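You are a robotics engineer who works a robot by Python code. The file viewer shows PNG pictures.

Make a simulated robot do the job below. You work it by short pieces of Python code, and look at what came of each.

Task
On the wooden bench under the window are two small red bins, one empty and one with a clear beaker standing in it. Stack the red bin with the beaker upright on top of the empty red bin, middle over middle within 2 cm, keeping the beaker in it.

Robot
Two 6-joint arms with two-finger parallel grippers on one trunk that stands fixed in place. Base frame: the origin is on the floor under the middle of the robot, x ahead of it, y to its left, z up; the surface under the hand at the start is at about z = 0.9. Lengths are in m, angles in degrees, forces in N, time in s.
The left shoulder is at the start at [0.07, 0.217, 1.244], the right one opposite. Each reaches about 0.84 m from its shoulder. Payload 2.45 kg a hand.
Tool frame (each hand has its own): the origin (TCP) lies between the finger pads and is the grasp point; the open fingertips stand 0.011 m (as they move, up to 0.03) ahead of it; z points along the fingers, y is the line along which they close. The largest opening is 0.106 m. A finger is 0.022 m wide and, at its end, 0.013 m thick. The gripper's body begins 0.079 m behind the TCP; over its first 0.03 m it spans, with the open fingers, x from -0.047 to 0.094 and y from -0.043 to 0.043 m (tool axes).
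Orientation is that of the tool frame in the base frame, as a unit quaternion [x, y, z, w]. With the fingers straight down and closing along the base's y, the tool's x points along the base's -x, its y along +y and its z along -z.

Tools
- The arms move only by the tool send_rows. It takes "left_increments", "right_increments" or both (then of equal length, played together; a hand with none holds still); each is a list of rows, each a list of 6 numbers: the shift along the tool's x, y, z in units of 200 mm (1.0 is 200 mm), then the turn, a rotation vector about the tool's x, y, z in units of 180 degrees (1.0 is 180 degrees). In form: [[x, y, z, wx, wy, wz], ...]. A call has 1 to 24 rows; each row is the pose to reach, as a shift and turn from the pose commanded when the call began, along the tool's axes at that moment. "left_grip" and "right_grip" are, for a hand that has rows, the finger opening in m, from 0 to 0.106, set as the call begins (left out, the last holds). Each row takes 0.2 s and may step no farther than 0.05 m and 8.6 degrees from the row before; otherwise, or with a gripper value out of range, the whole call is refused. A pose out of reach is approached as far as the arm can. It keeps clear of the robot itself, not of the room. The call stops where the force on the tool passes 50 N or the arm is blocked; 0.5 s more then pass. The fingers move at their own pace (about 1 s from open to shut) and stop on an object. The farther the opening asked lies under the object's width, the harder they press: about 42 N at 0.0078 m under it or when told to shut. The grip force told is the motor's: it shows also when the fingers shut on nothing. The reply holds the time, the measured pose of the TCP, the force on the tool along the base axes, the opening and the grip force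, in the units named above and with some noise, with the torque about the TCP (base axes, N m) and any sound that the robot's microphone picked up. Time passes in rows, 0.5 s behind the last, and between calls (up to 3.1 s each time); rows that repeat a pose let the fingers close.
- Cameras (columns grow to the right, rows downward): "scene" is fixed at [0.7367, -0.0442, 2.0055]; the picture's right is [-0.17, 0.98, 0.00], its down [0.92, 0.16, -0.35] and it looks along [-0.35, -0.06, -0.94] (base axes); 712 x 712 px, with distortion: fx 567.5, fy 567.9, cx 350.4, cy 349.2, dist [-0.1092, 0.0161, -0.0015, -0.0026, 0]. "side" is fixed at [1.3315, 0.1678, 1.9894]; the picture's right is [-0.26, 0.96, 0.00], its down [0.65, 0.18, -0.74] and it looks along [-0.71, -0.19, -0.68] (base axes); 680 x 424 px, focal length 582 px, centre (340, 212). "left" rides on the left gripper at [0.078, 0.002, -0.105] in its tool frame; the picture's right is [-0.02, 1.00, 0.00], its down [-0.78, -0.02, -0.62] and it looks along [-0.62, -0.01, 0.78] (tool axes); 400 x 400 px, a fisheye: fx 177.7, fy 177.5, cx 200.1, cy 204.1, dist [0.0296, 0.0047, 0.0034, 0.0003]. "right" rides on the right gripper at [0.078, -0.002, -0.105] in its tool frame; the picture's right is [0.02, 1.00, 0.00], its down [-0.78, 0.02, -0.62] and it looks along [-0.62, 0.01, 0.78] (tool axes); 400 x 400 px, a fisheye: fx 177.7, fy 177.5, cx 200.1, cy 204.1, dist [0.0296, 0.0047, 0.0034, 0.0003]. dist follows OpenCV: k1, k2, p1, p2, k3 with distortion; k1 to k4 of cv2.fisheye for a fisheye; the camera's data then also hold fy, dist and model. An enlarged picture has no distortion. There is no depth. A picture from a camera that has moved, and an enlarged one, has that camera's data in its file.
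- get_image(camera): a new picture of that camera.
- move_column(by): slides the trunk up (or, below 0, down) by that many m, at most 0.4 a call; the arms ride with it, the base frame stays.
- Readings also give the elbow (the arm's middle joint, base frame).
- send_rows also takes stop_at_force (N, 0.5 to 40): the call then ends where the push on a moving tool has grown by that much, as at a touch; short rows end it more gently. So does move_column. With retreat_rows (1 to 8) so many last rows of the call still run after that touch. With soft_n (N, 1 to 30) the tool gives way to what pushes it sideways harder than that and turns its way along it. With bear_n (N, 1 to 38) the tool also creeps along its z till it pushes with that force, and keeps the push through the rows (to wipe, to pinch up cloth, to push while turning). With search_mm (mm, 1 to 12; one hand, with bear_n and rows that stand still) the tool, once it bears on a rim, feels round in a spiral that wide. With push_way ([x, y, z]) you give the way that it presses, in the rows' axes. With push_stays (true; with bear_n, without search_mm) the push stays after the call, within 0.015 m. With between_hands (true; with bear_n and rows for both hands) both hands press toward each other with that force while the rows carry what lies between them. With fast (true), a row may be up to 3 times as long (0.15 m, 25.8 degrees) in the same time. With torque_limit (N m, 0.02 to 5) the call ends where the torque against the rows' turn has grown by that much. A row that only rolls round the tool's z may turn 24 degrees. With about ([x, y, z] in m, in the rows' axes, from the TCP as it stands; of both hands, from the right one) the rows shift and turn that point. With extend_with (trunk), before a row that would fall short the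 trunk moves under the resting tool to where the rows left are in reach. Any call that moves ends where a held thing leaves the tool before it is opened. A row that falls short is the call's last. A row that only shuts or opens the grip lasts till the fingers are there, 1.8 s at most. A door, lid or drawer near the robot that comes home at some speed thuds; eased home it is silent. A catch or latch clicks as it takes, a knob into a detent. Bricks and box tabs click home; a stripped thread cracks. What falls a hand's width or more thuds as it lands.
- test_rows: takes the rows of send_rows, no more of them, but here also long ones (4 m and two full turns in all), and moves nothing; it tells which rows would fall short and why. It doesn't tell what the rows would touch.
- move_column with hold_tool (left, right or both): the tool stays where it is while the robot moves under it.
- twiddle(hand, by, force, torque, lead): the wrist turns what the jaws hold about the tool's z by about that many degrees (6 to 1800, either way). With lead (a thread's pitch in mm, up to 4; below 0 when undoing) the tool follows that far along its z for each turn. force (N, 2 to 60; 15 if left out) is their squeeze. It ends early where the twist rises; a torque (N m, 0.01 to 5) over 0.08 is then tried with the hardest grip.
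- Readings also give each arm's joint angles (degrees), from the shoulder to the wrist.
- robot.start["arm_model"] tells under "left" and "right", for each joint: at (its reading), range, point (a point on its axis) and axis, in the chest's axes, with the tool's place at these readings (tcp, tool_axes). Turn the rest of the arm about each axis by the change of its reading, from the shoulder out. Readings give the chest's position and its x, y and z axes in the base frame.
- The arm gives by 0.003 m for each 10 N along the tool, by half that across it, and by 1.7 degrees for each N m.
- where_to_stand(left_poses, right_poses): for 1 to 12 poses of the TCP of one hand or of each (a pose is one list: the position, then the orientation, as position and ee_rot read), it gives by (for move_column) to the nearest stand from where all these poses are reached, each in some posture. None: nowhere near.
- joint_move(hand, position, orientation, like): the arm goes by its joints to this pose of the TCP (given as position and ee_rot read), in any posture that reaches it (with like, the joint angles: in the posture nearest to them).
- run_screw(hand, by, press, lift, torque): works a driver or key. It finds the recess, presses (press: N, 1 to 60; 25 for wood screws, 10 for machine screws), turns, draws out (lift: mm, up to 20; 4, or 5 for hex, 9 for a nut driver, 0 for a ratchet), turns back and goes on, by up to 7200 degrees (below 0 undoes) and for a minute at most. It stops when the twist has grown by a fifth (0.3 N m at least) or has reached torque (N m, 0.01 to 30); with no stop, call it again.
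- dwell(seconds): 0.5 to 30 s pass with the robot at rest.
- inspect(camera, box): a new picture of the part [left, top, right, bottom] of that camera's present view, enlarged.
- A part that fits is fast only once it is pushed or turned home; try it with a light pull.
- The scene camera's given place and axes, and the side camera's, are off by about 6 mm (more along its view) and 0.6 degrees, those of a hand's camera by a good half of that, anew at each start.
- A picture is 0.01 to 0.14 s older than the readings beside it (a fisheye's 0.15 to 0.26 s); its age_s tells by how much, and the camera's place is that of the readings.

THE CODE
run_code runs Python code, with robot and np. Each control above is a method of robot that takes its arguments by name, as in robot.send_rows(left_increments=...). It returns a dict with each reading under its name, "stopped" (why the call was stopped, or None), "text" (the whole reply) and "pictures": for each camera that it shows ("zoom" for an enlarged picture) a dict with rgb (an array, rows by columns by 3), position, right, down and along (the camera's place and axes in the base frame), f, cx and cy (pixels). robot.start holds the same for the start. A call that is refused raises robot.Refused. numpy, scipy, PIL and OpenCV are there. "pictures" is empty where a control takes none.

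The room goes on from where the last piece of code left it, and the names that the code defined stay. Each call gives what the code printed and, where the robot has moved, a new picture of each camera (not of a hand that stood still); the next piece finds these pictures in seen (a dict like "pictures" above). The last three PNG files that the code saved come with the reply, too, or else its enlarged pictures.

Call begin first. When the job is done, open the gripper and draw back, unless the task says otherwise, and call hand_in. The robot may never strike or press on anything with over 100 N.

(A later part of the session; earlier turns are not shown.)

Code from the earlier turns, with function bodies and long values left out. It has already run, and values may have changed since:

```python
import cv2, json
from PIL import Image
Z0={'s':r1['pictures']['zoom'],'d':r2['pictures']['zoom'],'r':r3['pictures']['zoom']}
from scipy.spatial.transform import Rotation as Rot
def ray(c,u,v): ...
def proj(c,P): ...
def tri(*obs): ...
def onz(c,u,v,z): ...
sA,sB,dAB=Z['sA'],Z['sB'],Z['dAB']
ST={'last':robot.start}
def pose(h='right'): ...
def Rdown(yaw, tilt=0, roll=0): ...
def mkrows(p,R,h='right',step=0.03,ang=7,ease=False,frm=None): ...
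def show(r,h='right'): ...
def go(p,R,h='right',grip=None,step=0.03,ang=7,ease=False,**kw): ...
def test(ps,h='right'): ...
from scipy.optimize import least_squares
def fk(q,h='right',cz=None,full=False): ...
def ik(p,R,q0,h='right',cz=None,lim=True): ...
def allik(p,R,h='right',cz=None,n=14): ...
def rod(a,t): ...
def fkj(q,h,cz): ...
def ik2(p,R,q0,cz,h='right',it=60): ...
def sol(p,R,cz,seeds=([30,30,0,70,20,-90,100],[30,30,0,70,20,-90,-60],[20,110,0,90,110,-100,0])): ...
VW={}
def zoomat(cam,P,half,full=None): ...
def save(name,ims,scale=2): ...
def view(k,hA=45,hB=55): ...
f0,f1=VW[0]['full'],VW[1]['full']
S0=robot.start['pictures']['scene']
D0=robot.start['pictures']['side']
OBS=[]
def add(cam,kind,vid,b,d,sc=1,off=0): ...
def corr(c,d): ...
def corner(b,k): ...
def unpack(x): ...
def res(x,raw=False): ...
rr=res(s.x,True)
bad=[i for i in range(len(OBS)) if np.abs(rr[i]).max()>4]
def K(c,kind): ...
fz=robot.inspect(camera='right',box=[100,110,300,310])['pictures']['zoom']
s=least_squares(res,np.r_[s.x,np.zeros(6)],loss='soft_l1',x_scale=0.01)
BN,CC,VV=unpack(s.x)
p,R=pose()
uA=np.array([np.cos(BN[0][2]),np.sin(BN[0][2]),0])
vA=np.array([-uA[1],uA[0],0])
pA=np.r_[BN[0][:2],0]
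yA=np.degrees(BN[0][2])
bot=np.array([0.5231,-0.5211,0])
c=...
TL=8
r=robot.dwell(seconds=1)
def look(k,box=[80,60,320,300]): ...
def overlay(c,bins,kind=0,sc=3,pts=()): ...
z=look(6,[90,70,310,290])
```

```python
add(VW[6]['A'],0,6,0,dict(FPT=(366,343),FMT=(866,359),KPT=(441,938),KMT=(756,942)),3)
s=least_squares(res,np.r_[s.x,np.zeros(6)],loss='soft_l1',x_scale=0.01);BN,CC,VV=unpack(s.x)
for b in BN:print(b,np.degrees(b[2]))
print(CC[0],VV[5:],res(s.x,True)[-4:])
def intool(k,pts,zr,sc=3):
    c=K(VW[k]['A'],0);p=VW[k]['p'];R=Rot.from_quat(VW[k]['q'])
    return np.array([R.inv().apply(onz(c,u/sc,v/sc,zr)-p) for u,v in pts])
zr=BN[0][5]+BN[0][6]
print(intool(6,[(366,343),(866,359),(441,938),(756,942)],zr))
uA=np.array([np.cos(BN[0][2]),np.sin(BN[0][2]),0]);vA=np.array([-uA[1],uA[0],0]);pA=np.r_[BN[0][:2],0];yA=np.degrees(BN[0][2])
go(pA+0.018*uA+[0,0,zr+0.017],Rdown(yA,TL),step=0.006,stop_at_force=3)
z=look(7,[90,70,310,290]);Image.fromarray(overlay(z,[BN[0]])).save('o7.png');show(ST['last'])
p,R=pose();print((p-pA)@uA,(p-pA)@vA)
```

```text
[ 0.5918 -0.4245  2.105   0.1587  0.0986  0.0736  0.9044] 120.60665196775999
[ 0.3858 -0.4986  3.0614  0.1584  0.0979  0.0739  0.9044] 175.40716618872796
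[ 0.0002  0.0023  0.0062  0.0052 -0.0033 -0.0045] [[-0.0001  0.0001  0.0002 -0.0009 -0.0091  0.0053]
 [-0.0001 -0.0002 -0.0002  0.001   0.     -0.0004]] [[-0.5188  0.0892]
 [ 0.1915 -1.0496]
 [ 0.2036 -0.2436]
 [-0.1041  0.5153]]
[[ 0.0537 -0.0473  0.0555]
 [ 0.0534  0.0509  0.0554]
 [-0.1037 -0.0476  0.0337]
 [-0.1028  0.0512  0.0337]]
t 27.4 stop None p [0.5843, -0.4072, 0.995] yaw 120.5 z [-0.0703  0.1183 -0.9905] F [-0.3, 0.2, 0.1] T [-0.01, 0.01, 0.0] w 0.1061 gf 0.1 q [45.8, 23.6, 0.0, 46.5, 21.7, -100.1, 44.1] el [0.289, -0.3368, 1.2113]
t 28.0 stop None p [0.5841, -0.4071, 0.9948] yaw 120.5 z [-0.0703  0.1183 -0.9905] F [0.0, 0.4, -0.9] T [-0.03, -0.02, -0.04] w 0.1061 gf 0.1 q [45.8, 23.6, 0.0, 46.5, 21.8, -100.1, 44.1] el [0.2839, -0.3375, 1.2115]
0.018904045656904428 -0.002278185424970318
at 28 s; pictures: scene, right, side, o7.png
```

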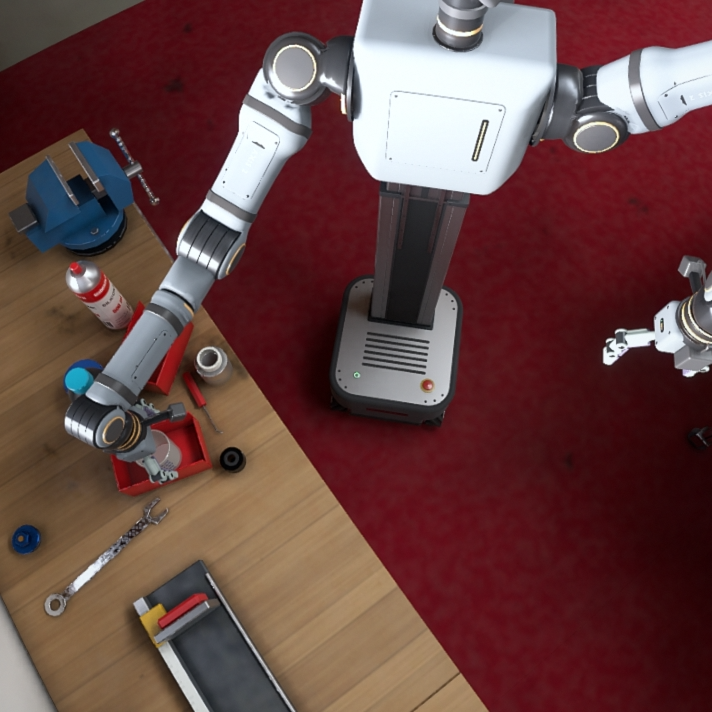

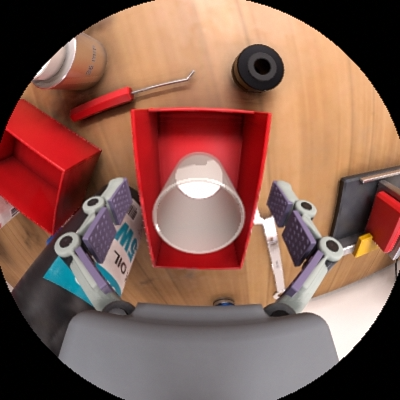

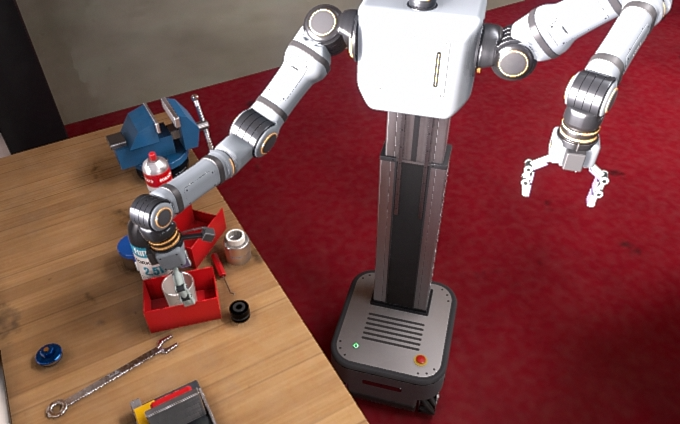

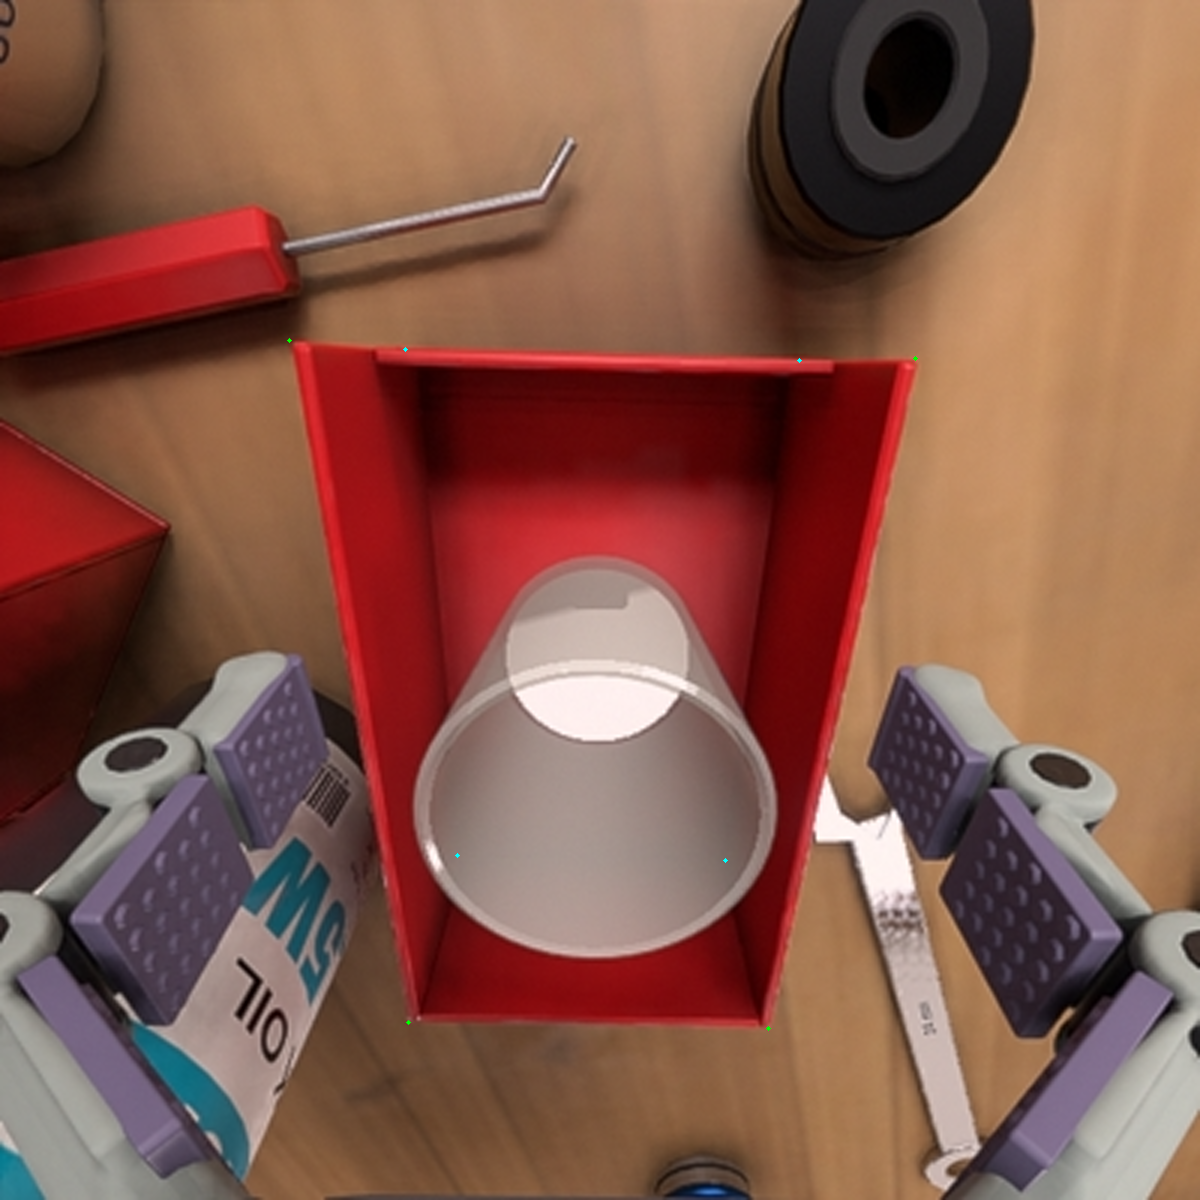

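```python
def rel(d,w=(0,0,0),h='right',step=0.01,ang=3,ease=False,grip=None,hold=0,**kw):
    # shift d (base axes) and turn w (base rotvec, degrees) from the commanded pose
    p0,R0=pose(h)
    rows=mkrows(p0+np.array(d),Rot.from_rotvec(np.radians(w))*R0,h,step,ang,ease);rows+= [rows[-1]]*hold
    a={h+'_increments':rows}
    if grip is not None:a[h+'_grip']=grip
    r=robot.send_rows(**a,**kw);ST['last']=r;show(r,h);return r
rel(0.0006*vA+[0,0,-0.016],step=0.003,stop_at_force=2.5)
if not ST['last']['stopped']:
    rel([0,0,-0.021],step=0.003,stop_at_force=2.5)
z=look(8,[70,60,330,320]);Image.fromarray(overlay(z,[BN[0]])).save('o8.png');show(ST['last'])
p,R=pose();print((p-pA)@uA,(p-pA)@vA)
```

```text
t 29.8 stop None p [0.5826, -0.4072, 0.9789] yaw 120.5 z [-0.0703  0.1183 -0.9905] F [0.0, 0.6, -0.5] T [-0.02, 0.0, -0.01] w 0.1061 gf 0.1 q [45.6, 23.2, 0.0, 44.0, 21.4, -97.5, 43.4] el [0.2839, -0.3334, 1.2093]
t 32.1 stop None p [0.5813, -0.4064, 0.9581] yaw 120.5 z [-0.0703  0.1183 -0.9905] F [1.2, -0.4, -0.6] T [0.0, 0.04, -0.01] w 0.1061 gf 0.0 q [46.4, 22.5, 0.0, 39.2, 20.6, -93.6, 42.2] el [0.2878, -0.3324, 1.2127]
t 32.7 stop None p [0.5814, -0.4063, 0.9579] yaw 120.5 z [-0.0703  0.1183 -0.9905] F [0.6, -0.5, -0.2] T [-0.02, 0.02, 0.02] w 0.1061 gf 0.0 q [46.5, 22.4, 0.0, 39.1, 20.6, -93.6, 42.2] el [0.2878, -0.3324, 1.2127]
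0.02096727362174927 -0.0003616546099084199
at 33 s; pictures: scene, right, side, o8.png
```

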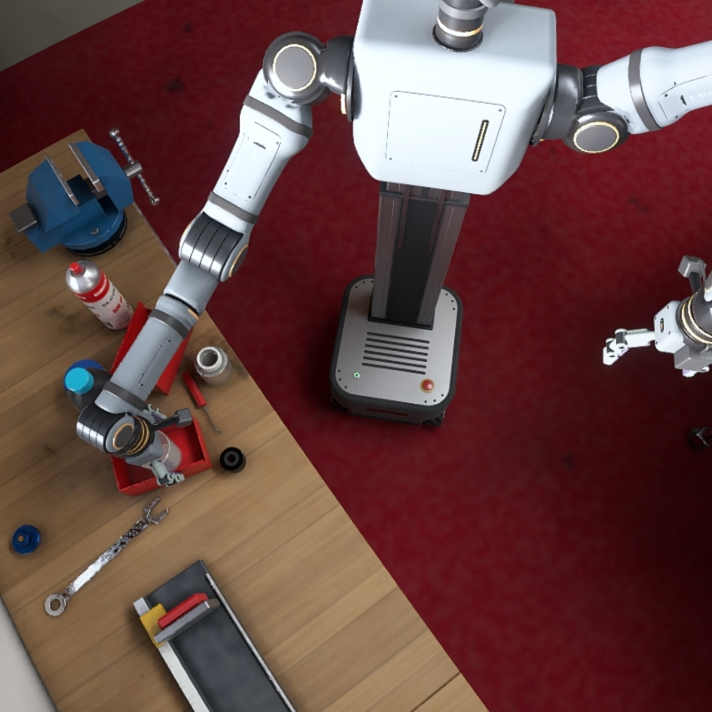

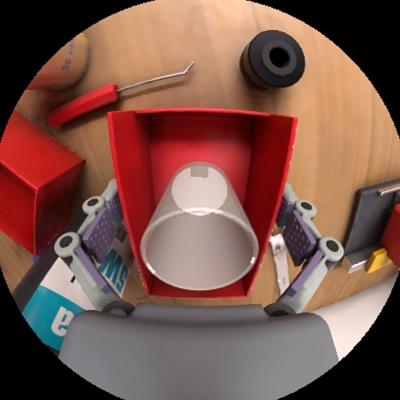

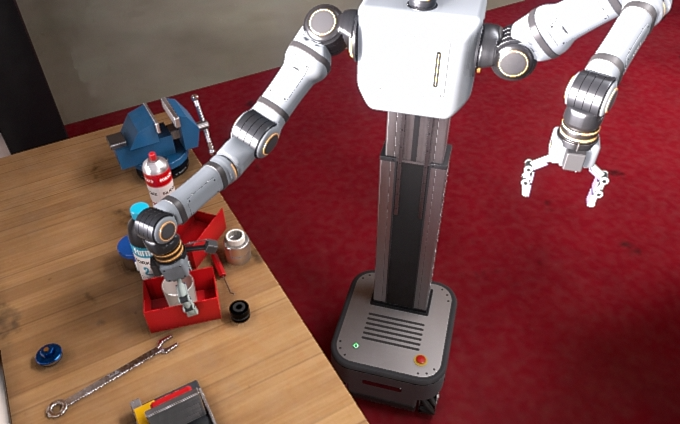

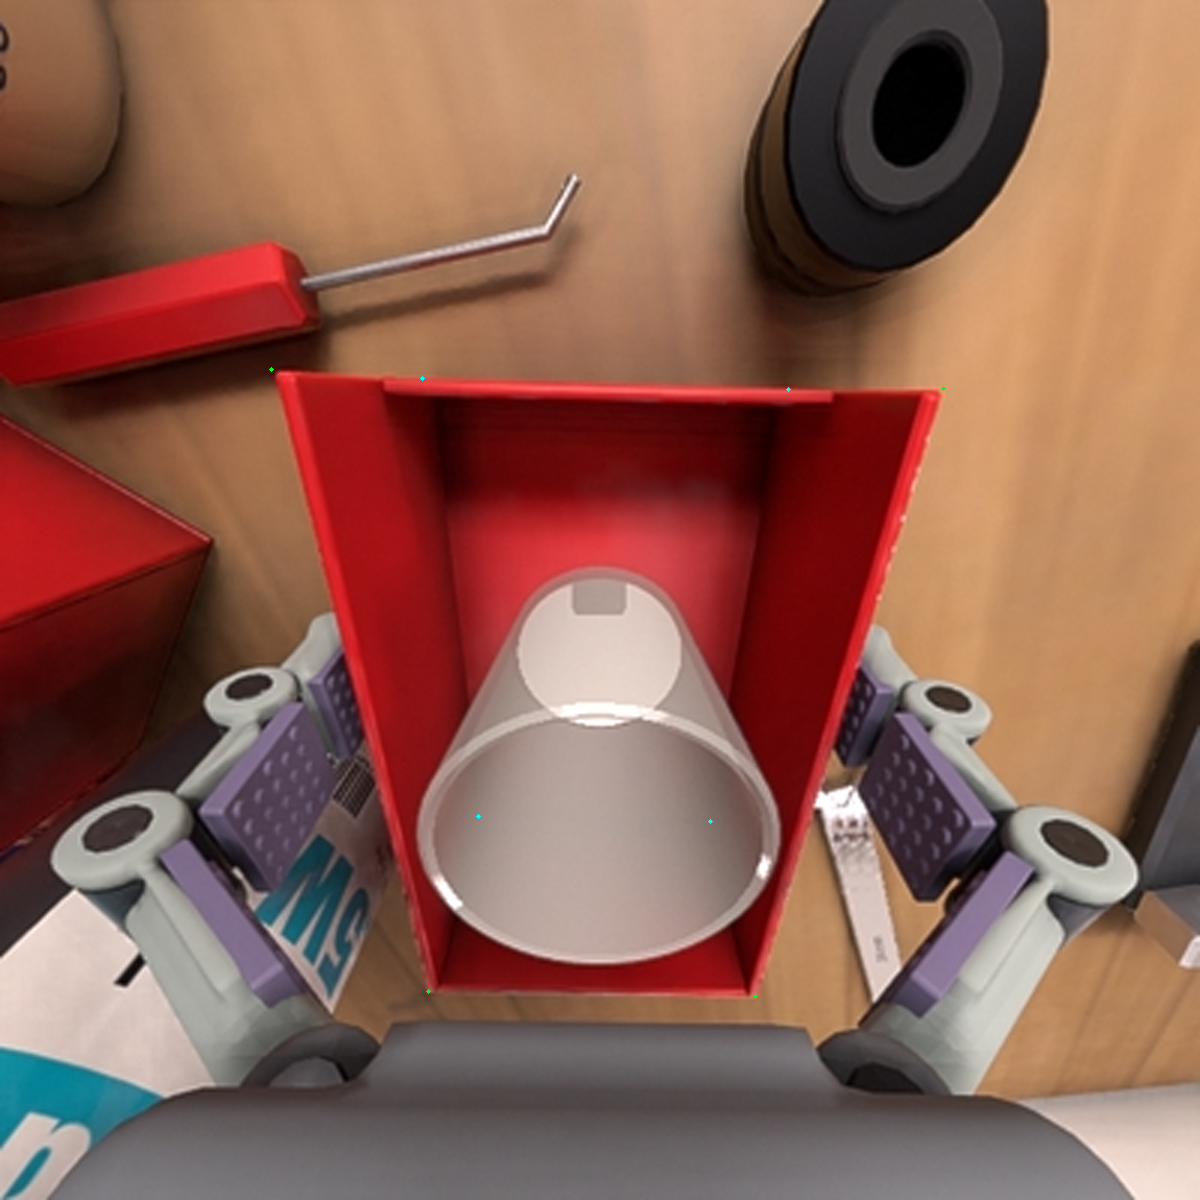

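```python
add(VW[7]['A'],0,7,0,dict(FPT=(293,342),FMT=(915,362),KPT=(411,1021),KMT=(771,1026)),3)
add(VW[8]['A'],0,8,0,dict(FPT=(276,371),FMT=(940,391),KPT=(431,992),KMT=(757,996)),3)
s=least_squares(res,np.r_[s.x,np.zeros(12)],loss='soft_l1',x_scale=0.01);BN,CC,VV=unpack(s.x)
for b in BN:print(b,np.degrees(b[2]))
print(CC[0],res(s.x,True)[-8:].ravel())
r0=robot.dwell(seconds=1.5);print('F0',r0['right_ft_force'],r0['right_ft_torque'])
r=robot.send_rows(right_increments=[[0]*6]*5,right_grip=0.092);ST['last']=r;show(r)
z=look(9,[70,60,330,320]);Image.fromarray(overlay(z,[BN[0]])).save('o9.png');show(ST['last'])
```

```text
[ 0.5919 -0.4244  2.1053  0.1589  0.0987  0.0737  0.9028] 120.62209377882388
[ 0.3856 -0.4986  3.0615  0.1587  0.0981  0.074   0.9028] 175.41354714967895
[ 0.0001  0.0015  0.0067  0.0057 -0.0031 -0.0041] [-0.0427  0.411   0.2576 -0.9565 -0.2136  0.1121 -0.8822  0.4485 -0.1636  0.5123  0.6761 -0.2727 -0.4364 -0.5283 -0.5996 -0.2585]
F0 [0.3, 1.3, 0.5] [-0.01, -0.01, 0.02]
t 35.7 stop None p [0.5815, -0.4071, 0.9593] yaw 120.8 z [-0.0688  0.1172 -0.9907] F [0.6, -0.4, 3.3] T [-0.03, 0.17, 0.04] w 0.1001 gf 41.5 q [46.2, 22.5, 0.0, 39.7, 20.8, -93.8, 42.3] el [0.2865, -0.3295, 1.2104]
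t 36.3 stop None p [0.5814, -0.4071, 0.9593] yaw 120.8 z [-0.0688  0.1172 -0.9907] F [1.0, -0.2, 2.8] T [-0.05, 0.18, 0.0] w 0.1001 gf 41.3 q [46.2, 22.5, 0.0, 39.7, 20.8, -93.8, 42.3] el [0.2865, -0.3295, 1.2104]
at 36 s; pictures: scene, right, side, o9.png
```

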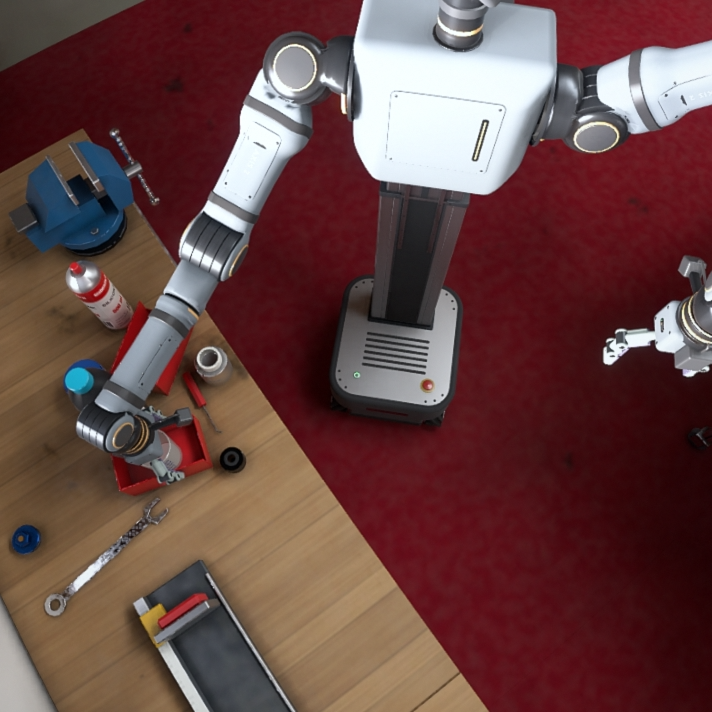

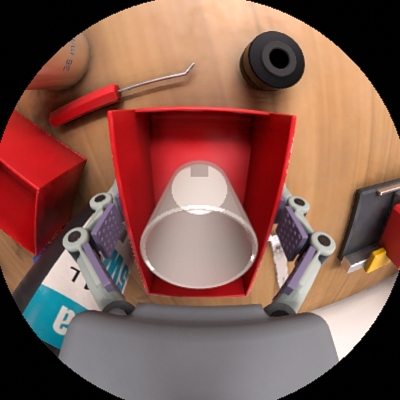

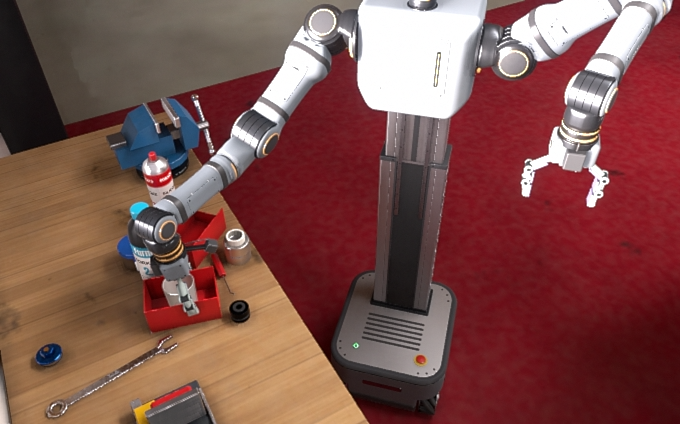

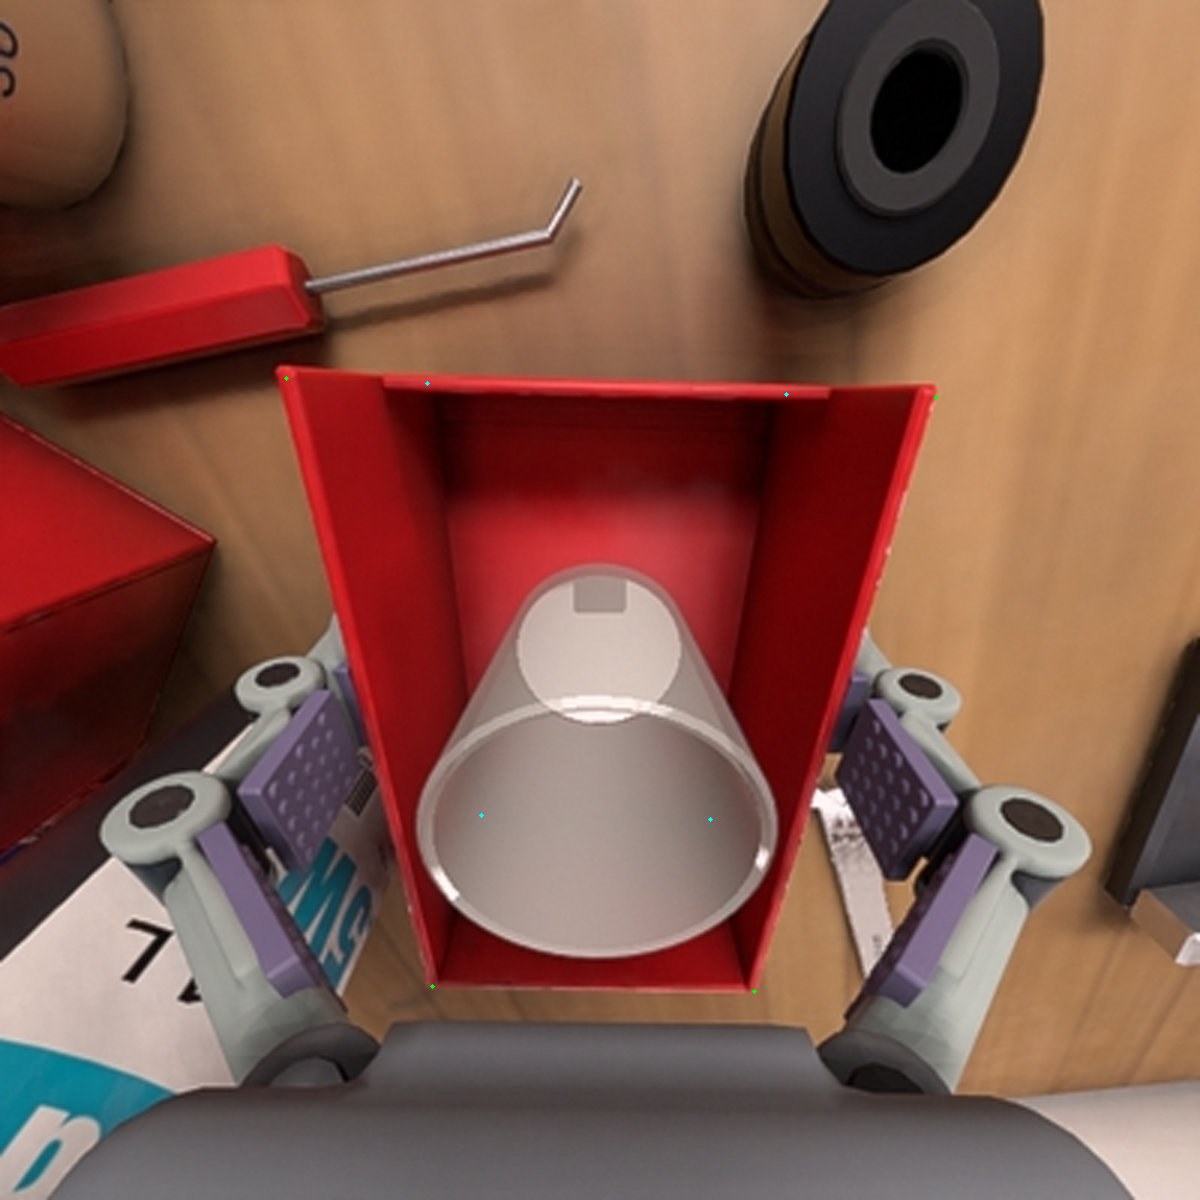

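```python
pG,RG=pose()
rel([0,0,0.012],step=0.003,ease=True)
rel(-0.004*vA+[0,0,0.02],step=0.005,ease=True)
r=robot.dwell(seconds=1.5);ST['last']=r;show(r)
z=look(10,[70,60,330,320]);save('o10.png',[z],3)
zs=robot.inspect(camera='side',box=[110,220,270,340])['pictures']['zoom'];save('s10.png',[zs],2)
```

```text
t 37.9 stop None p [0.5842, -0.4079, 0.969] yaw 120.7 z [-0.0667  0.1207 -0.9905] F [-0.2, 0.4, -2.6] T [0.03, 0.02, -0.03] w 0.1001 gf 41.2 q [46.0, 22.9, 0.0, 41.8, 21.3, -95.6, 42.8] el [0.2886, -0.3322, 1.212]
t 39.7 stop None p [0.586, -0.4041, 0.99] yaw 120.7 z [-0.0667  0.1207 -0.9905] F [-0.2, 0.3, -1.3] T [0.06, 0.01, -0.01] w 0.1001 gf 41.0 q [46.4, 23.2, 0.0, 44.9, 21.5, -98.9, 43.7] el [0.2876, -0.3332, 1.2117]
t 41.2 stop None p [0.586, -0.4041, 0.99] yaw 120.7 z [-0.065   0.1197 -0.9907] F [-0.4, -0.1, -2.3] T [0.03, 0.05, 0.02] w 0.1001 gf 40.5 q [46.4, 23.2, 0.0, 44.9, 21.5, -98.9, 43.7] el [0.2876, -0.3332, 1.2117]
at 42 s; pictures: scene, right, side, o10.png, s10.png
```

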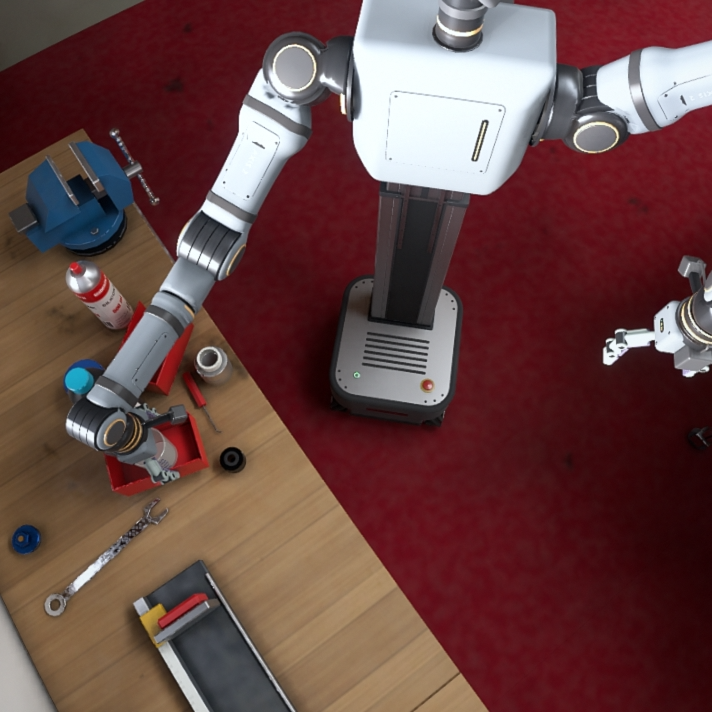

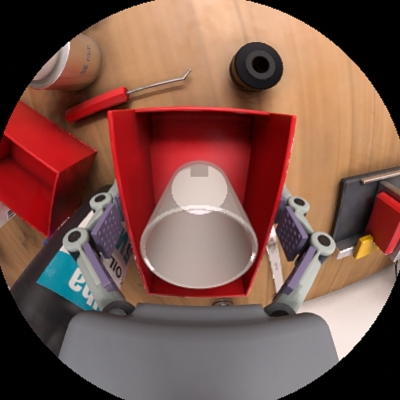

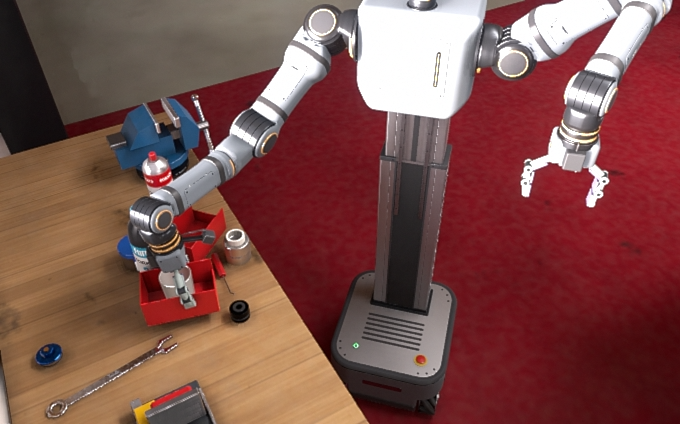

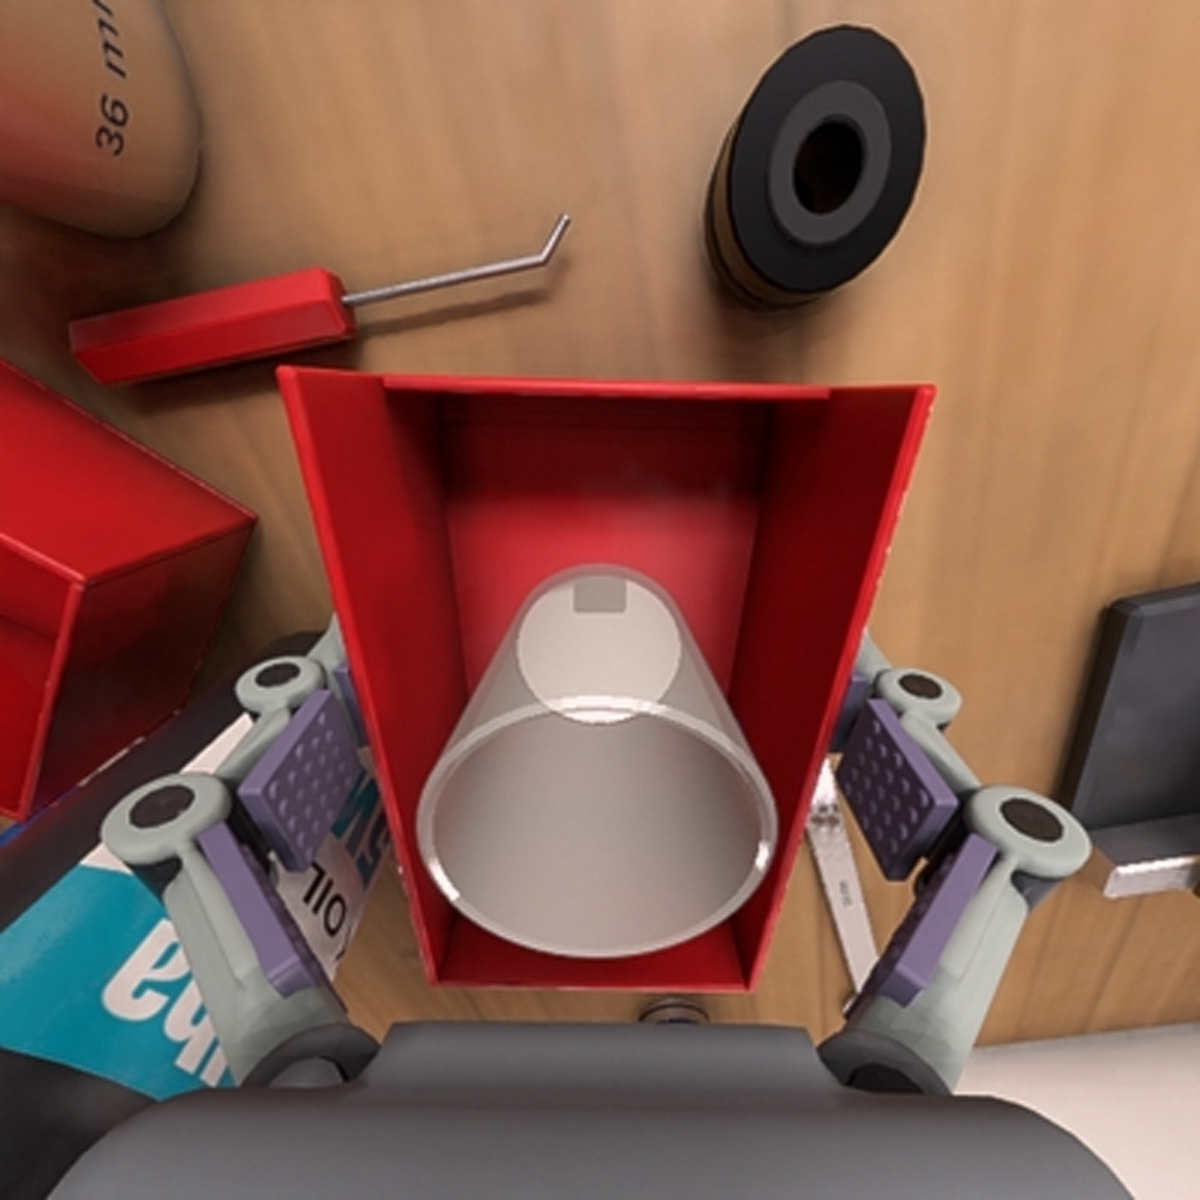

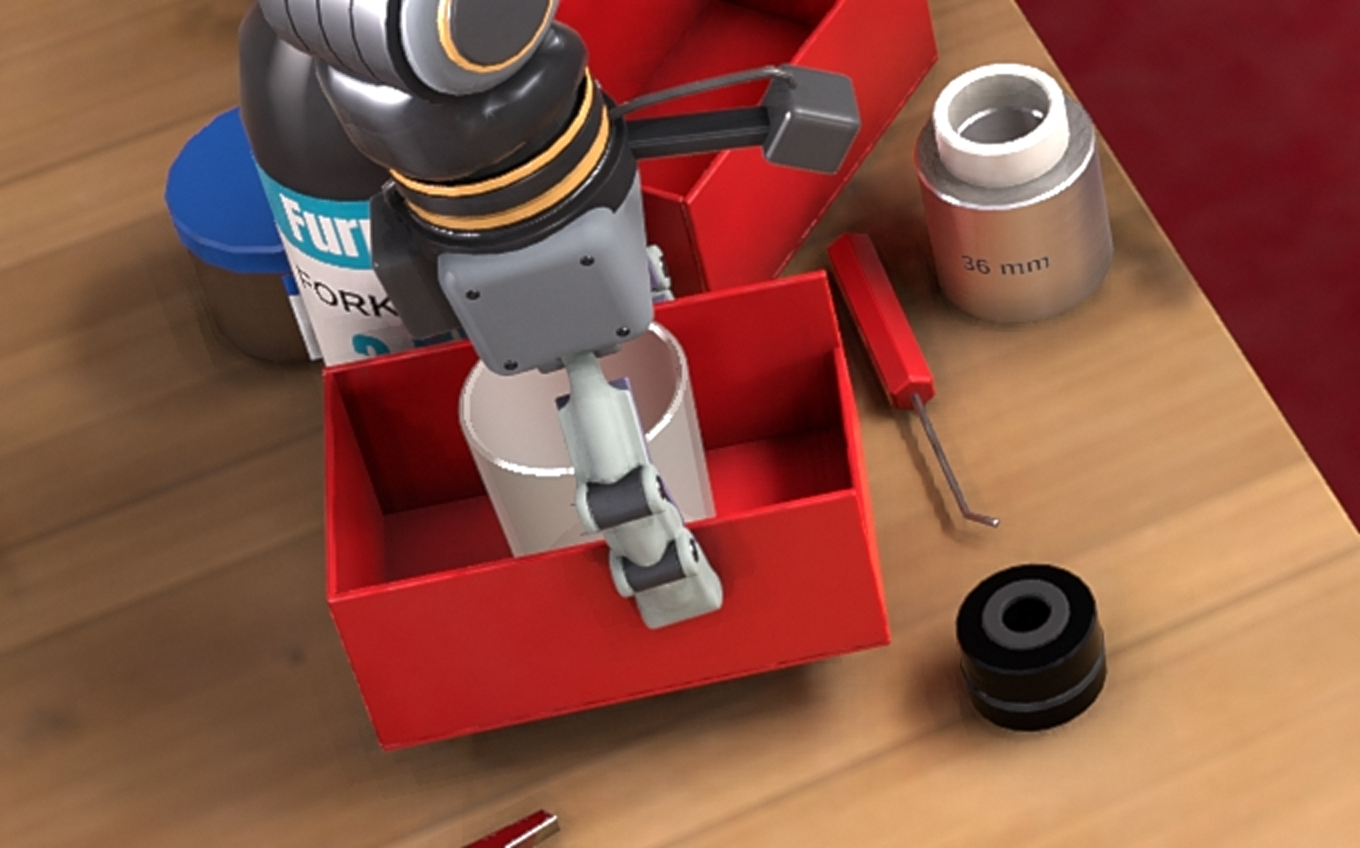

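```python
DIM=np.array([0.159,0.099,0.074])
def cpt(k):return DIM*np.array([.5 if k[0]=='F' else -.5,.5 if k[1]=='P' else -.5,1 if k[2]=='T' else 0])
def fitbin(obs,p0,yaw0):
    def f(x):
        R=Rot.from_rotvec(x[3:])*Rot.from_euler('z',yaw0,degrees=True)
        return np.concatenate([proj(c,x[:3]+R.apply(cpt(k)))[0]-np.array(uv)/sc for c,sc,d in obs for k,uv in d.items()])
    q=least_squares(f,np.r_[p0,0,0,0],x_scale=0.01);R=Rot.from_rotvec(q.x[3:])*Rot.from_euler('z',yaw0,degrees=True)
    print('bin at',q.x[:3],'ypr',R.as_euler('ZYX',degrees=True),'rms',np.sqrt((q.fun**2).mean()));return q.x[:3],R
o1=(K(VW[10]['A'],0),3,dict(FPT=(277,367),FMT=(936,386),KPT=(431,987),KMT=(755,991)))
o2=(K(zs,2),2,dict(KPT=(323,368),KMT=(329,598),FPT=(825,270),FMT=(855,489),FMB=(890,643),KMB=(384,750)))
fitbin([o1],pA+[0,0,.93],yA);bp,bR=fitbin([o1,o2],pA+[0,0,.93],yA)
p,R=VW[10]['p'],Rot.from_quat(VW[10]['q'])
INp=R.inv().apply(bp-p);INR=R.inv()*bR;print(INp)
print('from grasp',RG.inv().apply(np.r_[BN[0][:2],BN[0][6]]-pG))
sock=tri((K(dAB,2),477,121),(K(Z0['s'],1),521,256),(K(VW[0]['B'],0),(1538-800)/2,512/2))[0];print('socket top',sock)
bot=tri((K(VW[0]['A'],0),108/2,628/2),(K(Z0['s'],1),98,319),(K(dAB,2),187,41),(K(f1,0),231,222.5))[0]
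can=tri((K(f0,0),138,117),(K(f1,0),96,172),(K(S0,1),74,267),(K(D0,2),152,154))[0];print(bot,can)
def hand_for(c,yaw):
    Rb=Rot.from_euler('z',yaw,degrees=True);Rh=Rb*INR.inv();return np.array(c)-Rh.apply(INp),Rh
def gap(c,yaw,o,r):
    l=Rot.from_euler('z',-yaw,degrees=True).apply(np.r_[o[:2]-c[:2],0])[:2]
    d1=np.linalg.norm(np.maximum(np.abs(l)-[.08,.05],0));d2=np.linalg.norm(np.maximum(np.abs(l-[.015,0])-[.02,.088],0))
    return round(min(d1,d2)-r,3)
WP=[(bp,120.6),(np.array([0.575,-0.375,0.94]),120.6),(np.array([0.575,-0.375,1.02]),120.6),(np.array([0.50,-0.365,1.02]),140),(np.array([0.41,-0.40,1.015]),170),(np.array([0.3856,-0.46,1.01]),170),(np.array([0.3856,-0.4986,1.0]),170)]
for i,((a,ya),(b,yb)) in enumerate(zip(WP,WP[1:])):
    print([(gap(a+(b-a)*t,ya+(yb-ya)*t,bot,.042),gap(a+(b-a)*t,ya+(yb-ya)*t,can,.034)) for t in np.linspace(0,1,5)],sol(*hand_for(b,yb),1.383 if i==0 else 1.468,seeds=([10,50,0,90,50,-90,10],)))
print(ST['last']['trunk travel left (down, up)'])
```

```text
bin at [ 0.5962 -0.4235  0.9338] ypr [120.668    0.1167  -0.0477] rms 0.21746749448475042
bin at [ 0.5961 -0.4225  0.9339] ypr [120.7709  -0.0627  -0.8004] rms 1.0085267774800057
[-0.0284 -0.0009  0.0527]
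from grasp [-0.0277  0.0001  0.0532]
socket top [ 0.4001 -0.3701  0.9768]
[ 0.5232 -0.5214  1.1385] [ 0.3165 -0.609   1.1235]
[(np.float64(0.008), np.float64(0.214)), (np.float64(0.02), np.float64(0.216)), (np.float64(0.024), np.float64(0.22)), (np.float64(0.026), np.float64(0.223)), (np.float64(0.03), np.float64(0.228))] [[38, 20, 0, 62, 22, -106, 51]]
[(np.float64(0.03), np.float64(0.228)), (np.float64(0.03), np.float64(0.228)), (np.float64(0.03), np.float64(0.228)), (np.float64(0.03), np.float64(0.228)), (np.float64(0.03), np.float64(0.228))] [[38, 20, 0, 61, 22, -106, 51]]
[(np.float64(0.03), np.float64(0.228)), (np.float64(0.025), np.float64(0.215)), (np.float64(0.022), np.float64(0.204)), (np.float64(0.022), np.float64(0.193)), (np.float64(0.025), np.float64(0.183))] [[20, 26, 0, 86, 30, -113, 40]]
[(np.float64(0.025), np.float64(0.183)), (np.float64(0.021), np.float64(0.163)), (np.float64(0.02), np.float64(0.142)), (np.float64(0.023), np.float64(0.121)), (np.float64(0.031), np.float64(0.102))] [[-1, 46, 0, 103, 49, -106, 20]]
[(np.float64(0.031), np.float64(0.102)), (np.float64(0.024), np.float64(0.086)), (np.float64(0.02), np.float64(0.069)), (np.float64(0.021), np.float64(0.053)), (np.float64(0.024), np.float64(0.037))] [[-11, 64, 0, 100, 64, -91, 19]]
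[(np.float64(0.024), np.float64(0.037)), (np.float64(0.023), np.float64(0.028)), (np.float64(0.021), np.float64(0.019)), (np.float64(0.019), np.float64(0.01)), (np.float64(0.018), np.float64(0.002))] [[-10, 65, 0, 93, 66, -89, 13]]
[-0.851, 0.089]
at 42 s; pictures: none, as the robot has not moved
```

```python
c=K(VW[8]['A'],0);p=VW[8]['p'];R=Rot.from_quat(VW[8]['q'])
for nm,(u,v) in dict(kn=(121,826),kn_out=(52,850),kn_r=(1074,843),kn_r_out=(1138,875),dist=(249,685),dist_out=(204,700)).items():
    o,d=ray(c,u/3,v/3);o=R.inv().apply(o-p);d=R.inv().apply(d);print(nm,o+d*(0.012-o[0])/d[0])
for c,(u,v) in ((K(Z0['d'],2),(226,20)),(K(Z0['d'],2),(297,20)),(K(Z0['d'],2),(312,80)),(K(sB,1),(190,60)),(K(sB,1),(50,200)),(K(VW[4]['B'],0),((1165-800)/2,690/2)),(K(VW[4]['B'],0),((1341-800)/2,690/2))):
    o,d=ray(c,u,v);n=np.array([-d[1],d[0],0]);n/=np.linalg.norm(n);print('can r',(can-o)@n)
INR=Rot.from_quat(VW[10]['q']).inv()*Rot.from_euler('z',120.67,degrees=True);INp=np.array([-0.028,-0.0003,0.0529])
go(*hand_for([0.585,-0.375,0.945],120.6),step=0.008,ease=True)
r=robot.move_column(by=0.085);ST['last']=r;show(r);print(r['chest position'],r['trunk travel left (down, up)'])
z=look(11,[70,60,330,320]);save('o11.png',[z],3)
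```

```text
kn [ 0.012  -0.0659 -0.0553]
kn_out [ 0.012  -0.0719 -0.0592]
kn_r [ 0.012   0.0658 -0.0551]
kn_r_out [ 0.012   0.0708 -0.06  ]
dist [ 0.012  -0.0654 -0.0236]
dist_out [ 0.012  -0.0709 -0.0282]
can r -0.03449818011077122
can r 0.030767224464333356
can r 0.03052378192652644
can r 0.03369186687685012
can r -0.03419583797305505
can r 0.03659706207770681
can r -0.03014683668261802
t 44.2 stop None p [0.5743, -0.3597, 1.001] yaw 120.7 z [-0.065   0.1197 -0.9907] F [0.0, -0.5, -1.2] T [0.0, 0.01, 0.01] w 0.1001 gf 40.9 q [39.4, 20.4, 0.0, 60.0, 22.3, -105.5, 50.6] el [0.269, -0.3191, 1.1835]
t 46.0 stop None p [0.5741, -0.3588, 1.0865] yaw 120.7 z [-0.0667  0.1207 -0.9905] F [0.4, 0.2, -1.5] T [0.04, 0.01, 0.02] w 0.1001 gf 41.1 q [39.3, 20.4, 0.0, 60.4, 22.4, -105.8, 50.8] el [0.2679, -0.3203, 1.2655]
[0.0041, -0.0006, 1.4644] [-0.936, 0.004]
at 47 s; pictures: scene, right, left, side, o11.png
```

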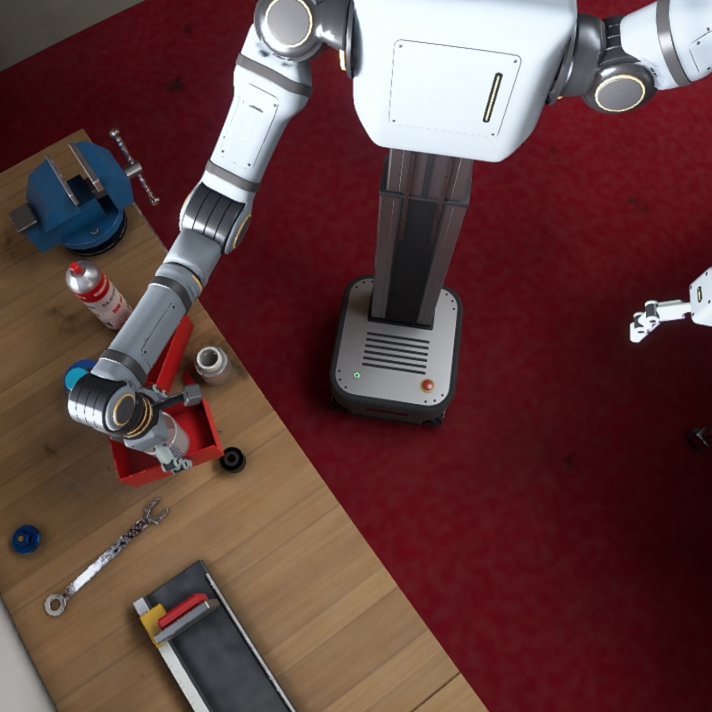

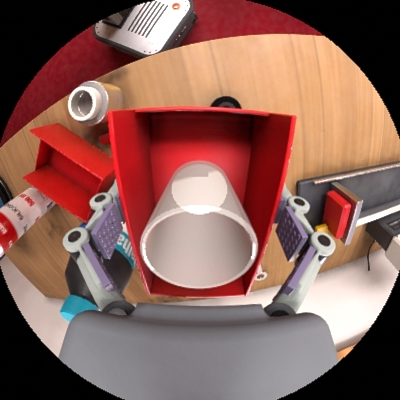

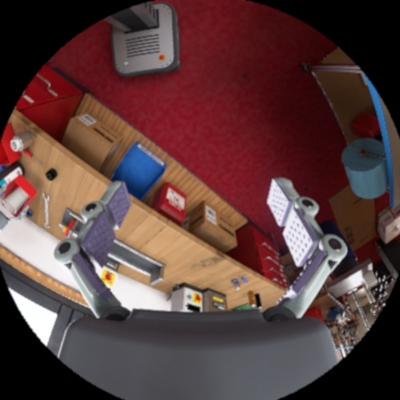

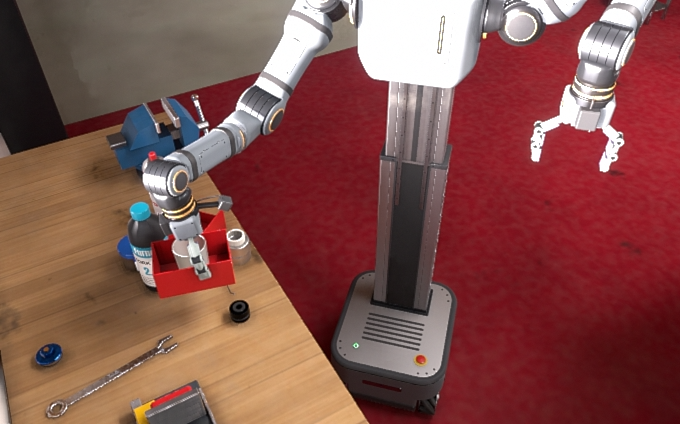

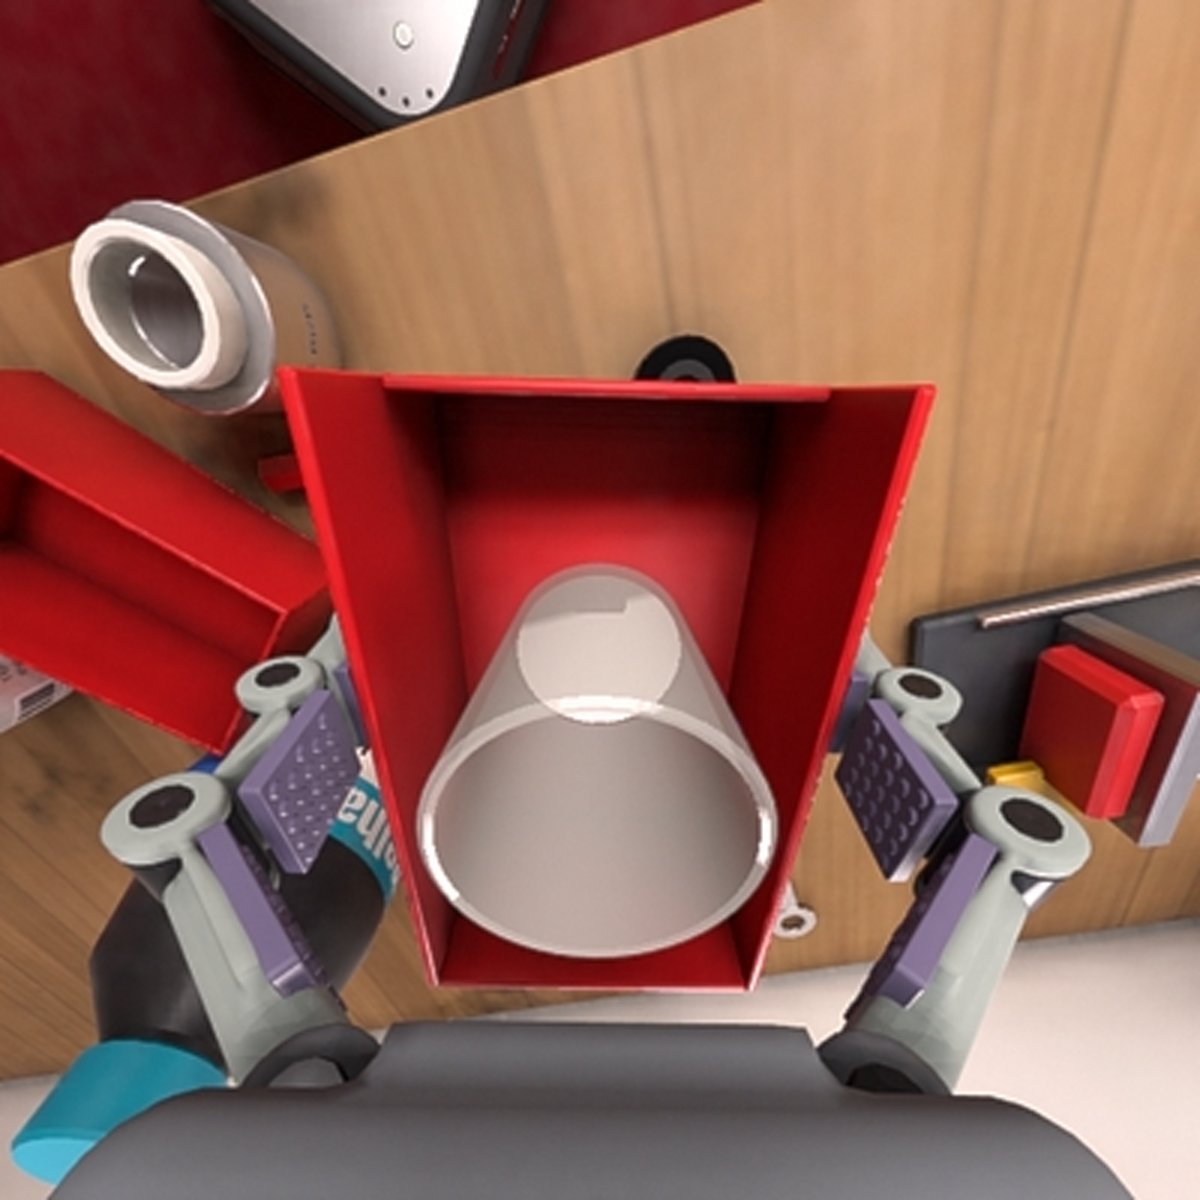

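```python
WP=[(np.array([0.585,-0.375,1.03]),120.6),(np.array([0.50,-0.36,1.008]),140),(np.array([0.40,-0.39,1.008]),175),(np.array([0.3856,-0.45,1.005]),181)]
for (a,ya),(b,yb) in zip(WP,WP[1:]):
    print([float(gap(a+(b-a)*t,ya+(yb-ya)*t,bot,.042)) for t in np.linspace(0,1,5)],sol(*hand_for((a+b)/2,(ya+yb)/2),1.468,seeds=([10,50,0,90,50,-90,10],)),sol(*hand_for(b,yb),1.468,seeds=([10,50,0,90,50,-90,10],)))
test([hand_for(*w) for w in WP[1:]]+[hand_for([0.3856,-0.4986,0.995],181),hand_for([0.3856,-0.4986,0.975],181),hand_for([0.3856,-0.4986,1.04],181)])
r=go(*hand_for(*WP[1]),step=0.009,ang=2.5,ease=True)
if not r['stopped']:r=go(*hand_for(*WP[2]),step=0.009,ang=2.5,ease=True)
z=look(12,[40,40,360,360]);save('o12.png',[z],3)
```

```text
[0.037, 0.031, 0.027, 0.027, 0.03] [[29, 22, 0, 74, 26, -109, 45]] [[19, 25, 0, 85, 30, -111, 40]]
[0.03, 0.028, 0.03, 0.036, 0.047] [[9, 34, 0, 96, 38, -111, 27]] [[-3, 47, 0, 105, 50, -105, 17]]
[0.047, 0.037, 0.029, 0.023, 0.019] [[-7, 54, 0, 103, 56, -99, 13]] [[-10, 61, 0, 100, 61, -93, 8]]
every row is in reach
t 50.3 stop None p [0.4851, -0.3457, 1.0639] yaw 139.7 z [-0.1026  0.0908 -0.9906] F [-0.6, 0.1, -0.9] T [0.03, -0.01, -0.01] w 0.1001 gf 40.7 q [19.3, 25.1, 0.0, 85.6, 30.0, -111.1, 40.0] el [0.1856, -0.3444, 1.2184]
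t 55.2 stop None p [0.3799, -0.39, 1.0637] yaw 175.0 z [-0.1368  0.022  -0.9904] F [0.0, -0.5, -1.7] T [-0.03, 0.02, -0.02] w 0.1001 gf 41.4 q [-3.9, 47.4, 0.0, 105.4, 50.4, -103.9, 16.9] el [0.0847, -0.4349, 1.258]
at 56 s; pictures: scene, right, side, o12.png
```

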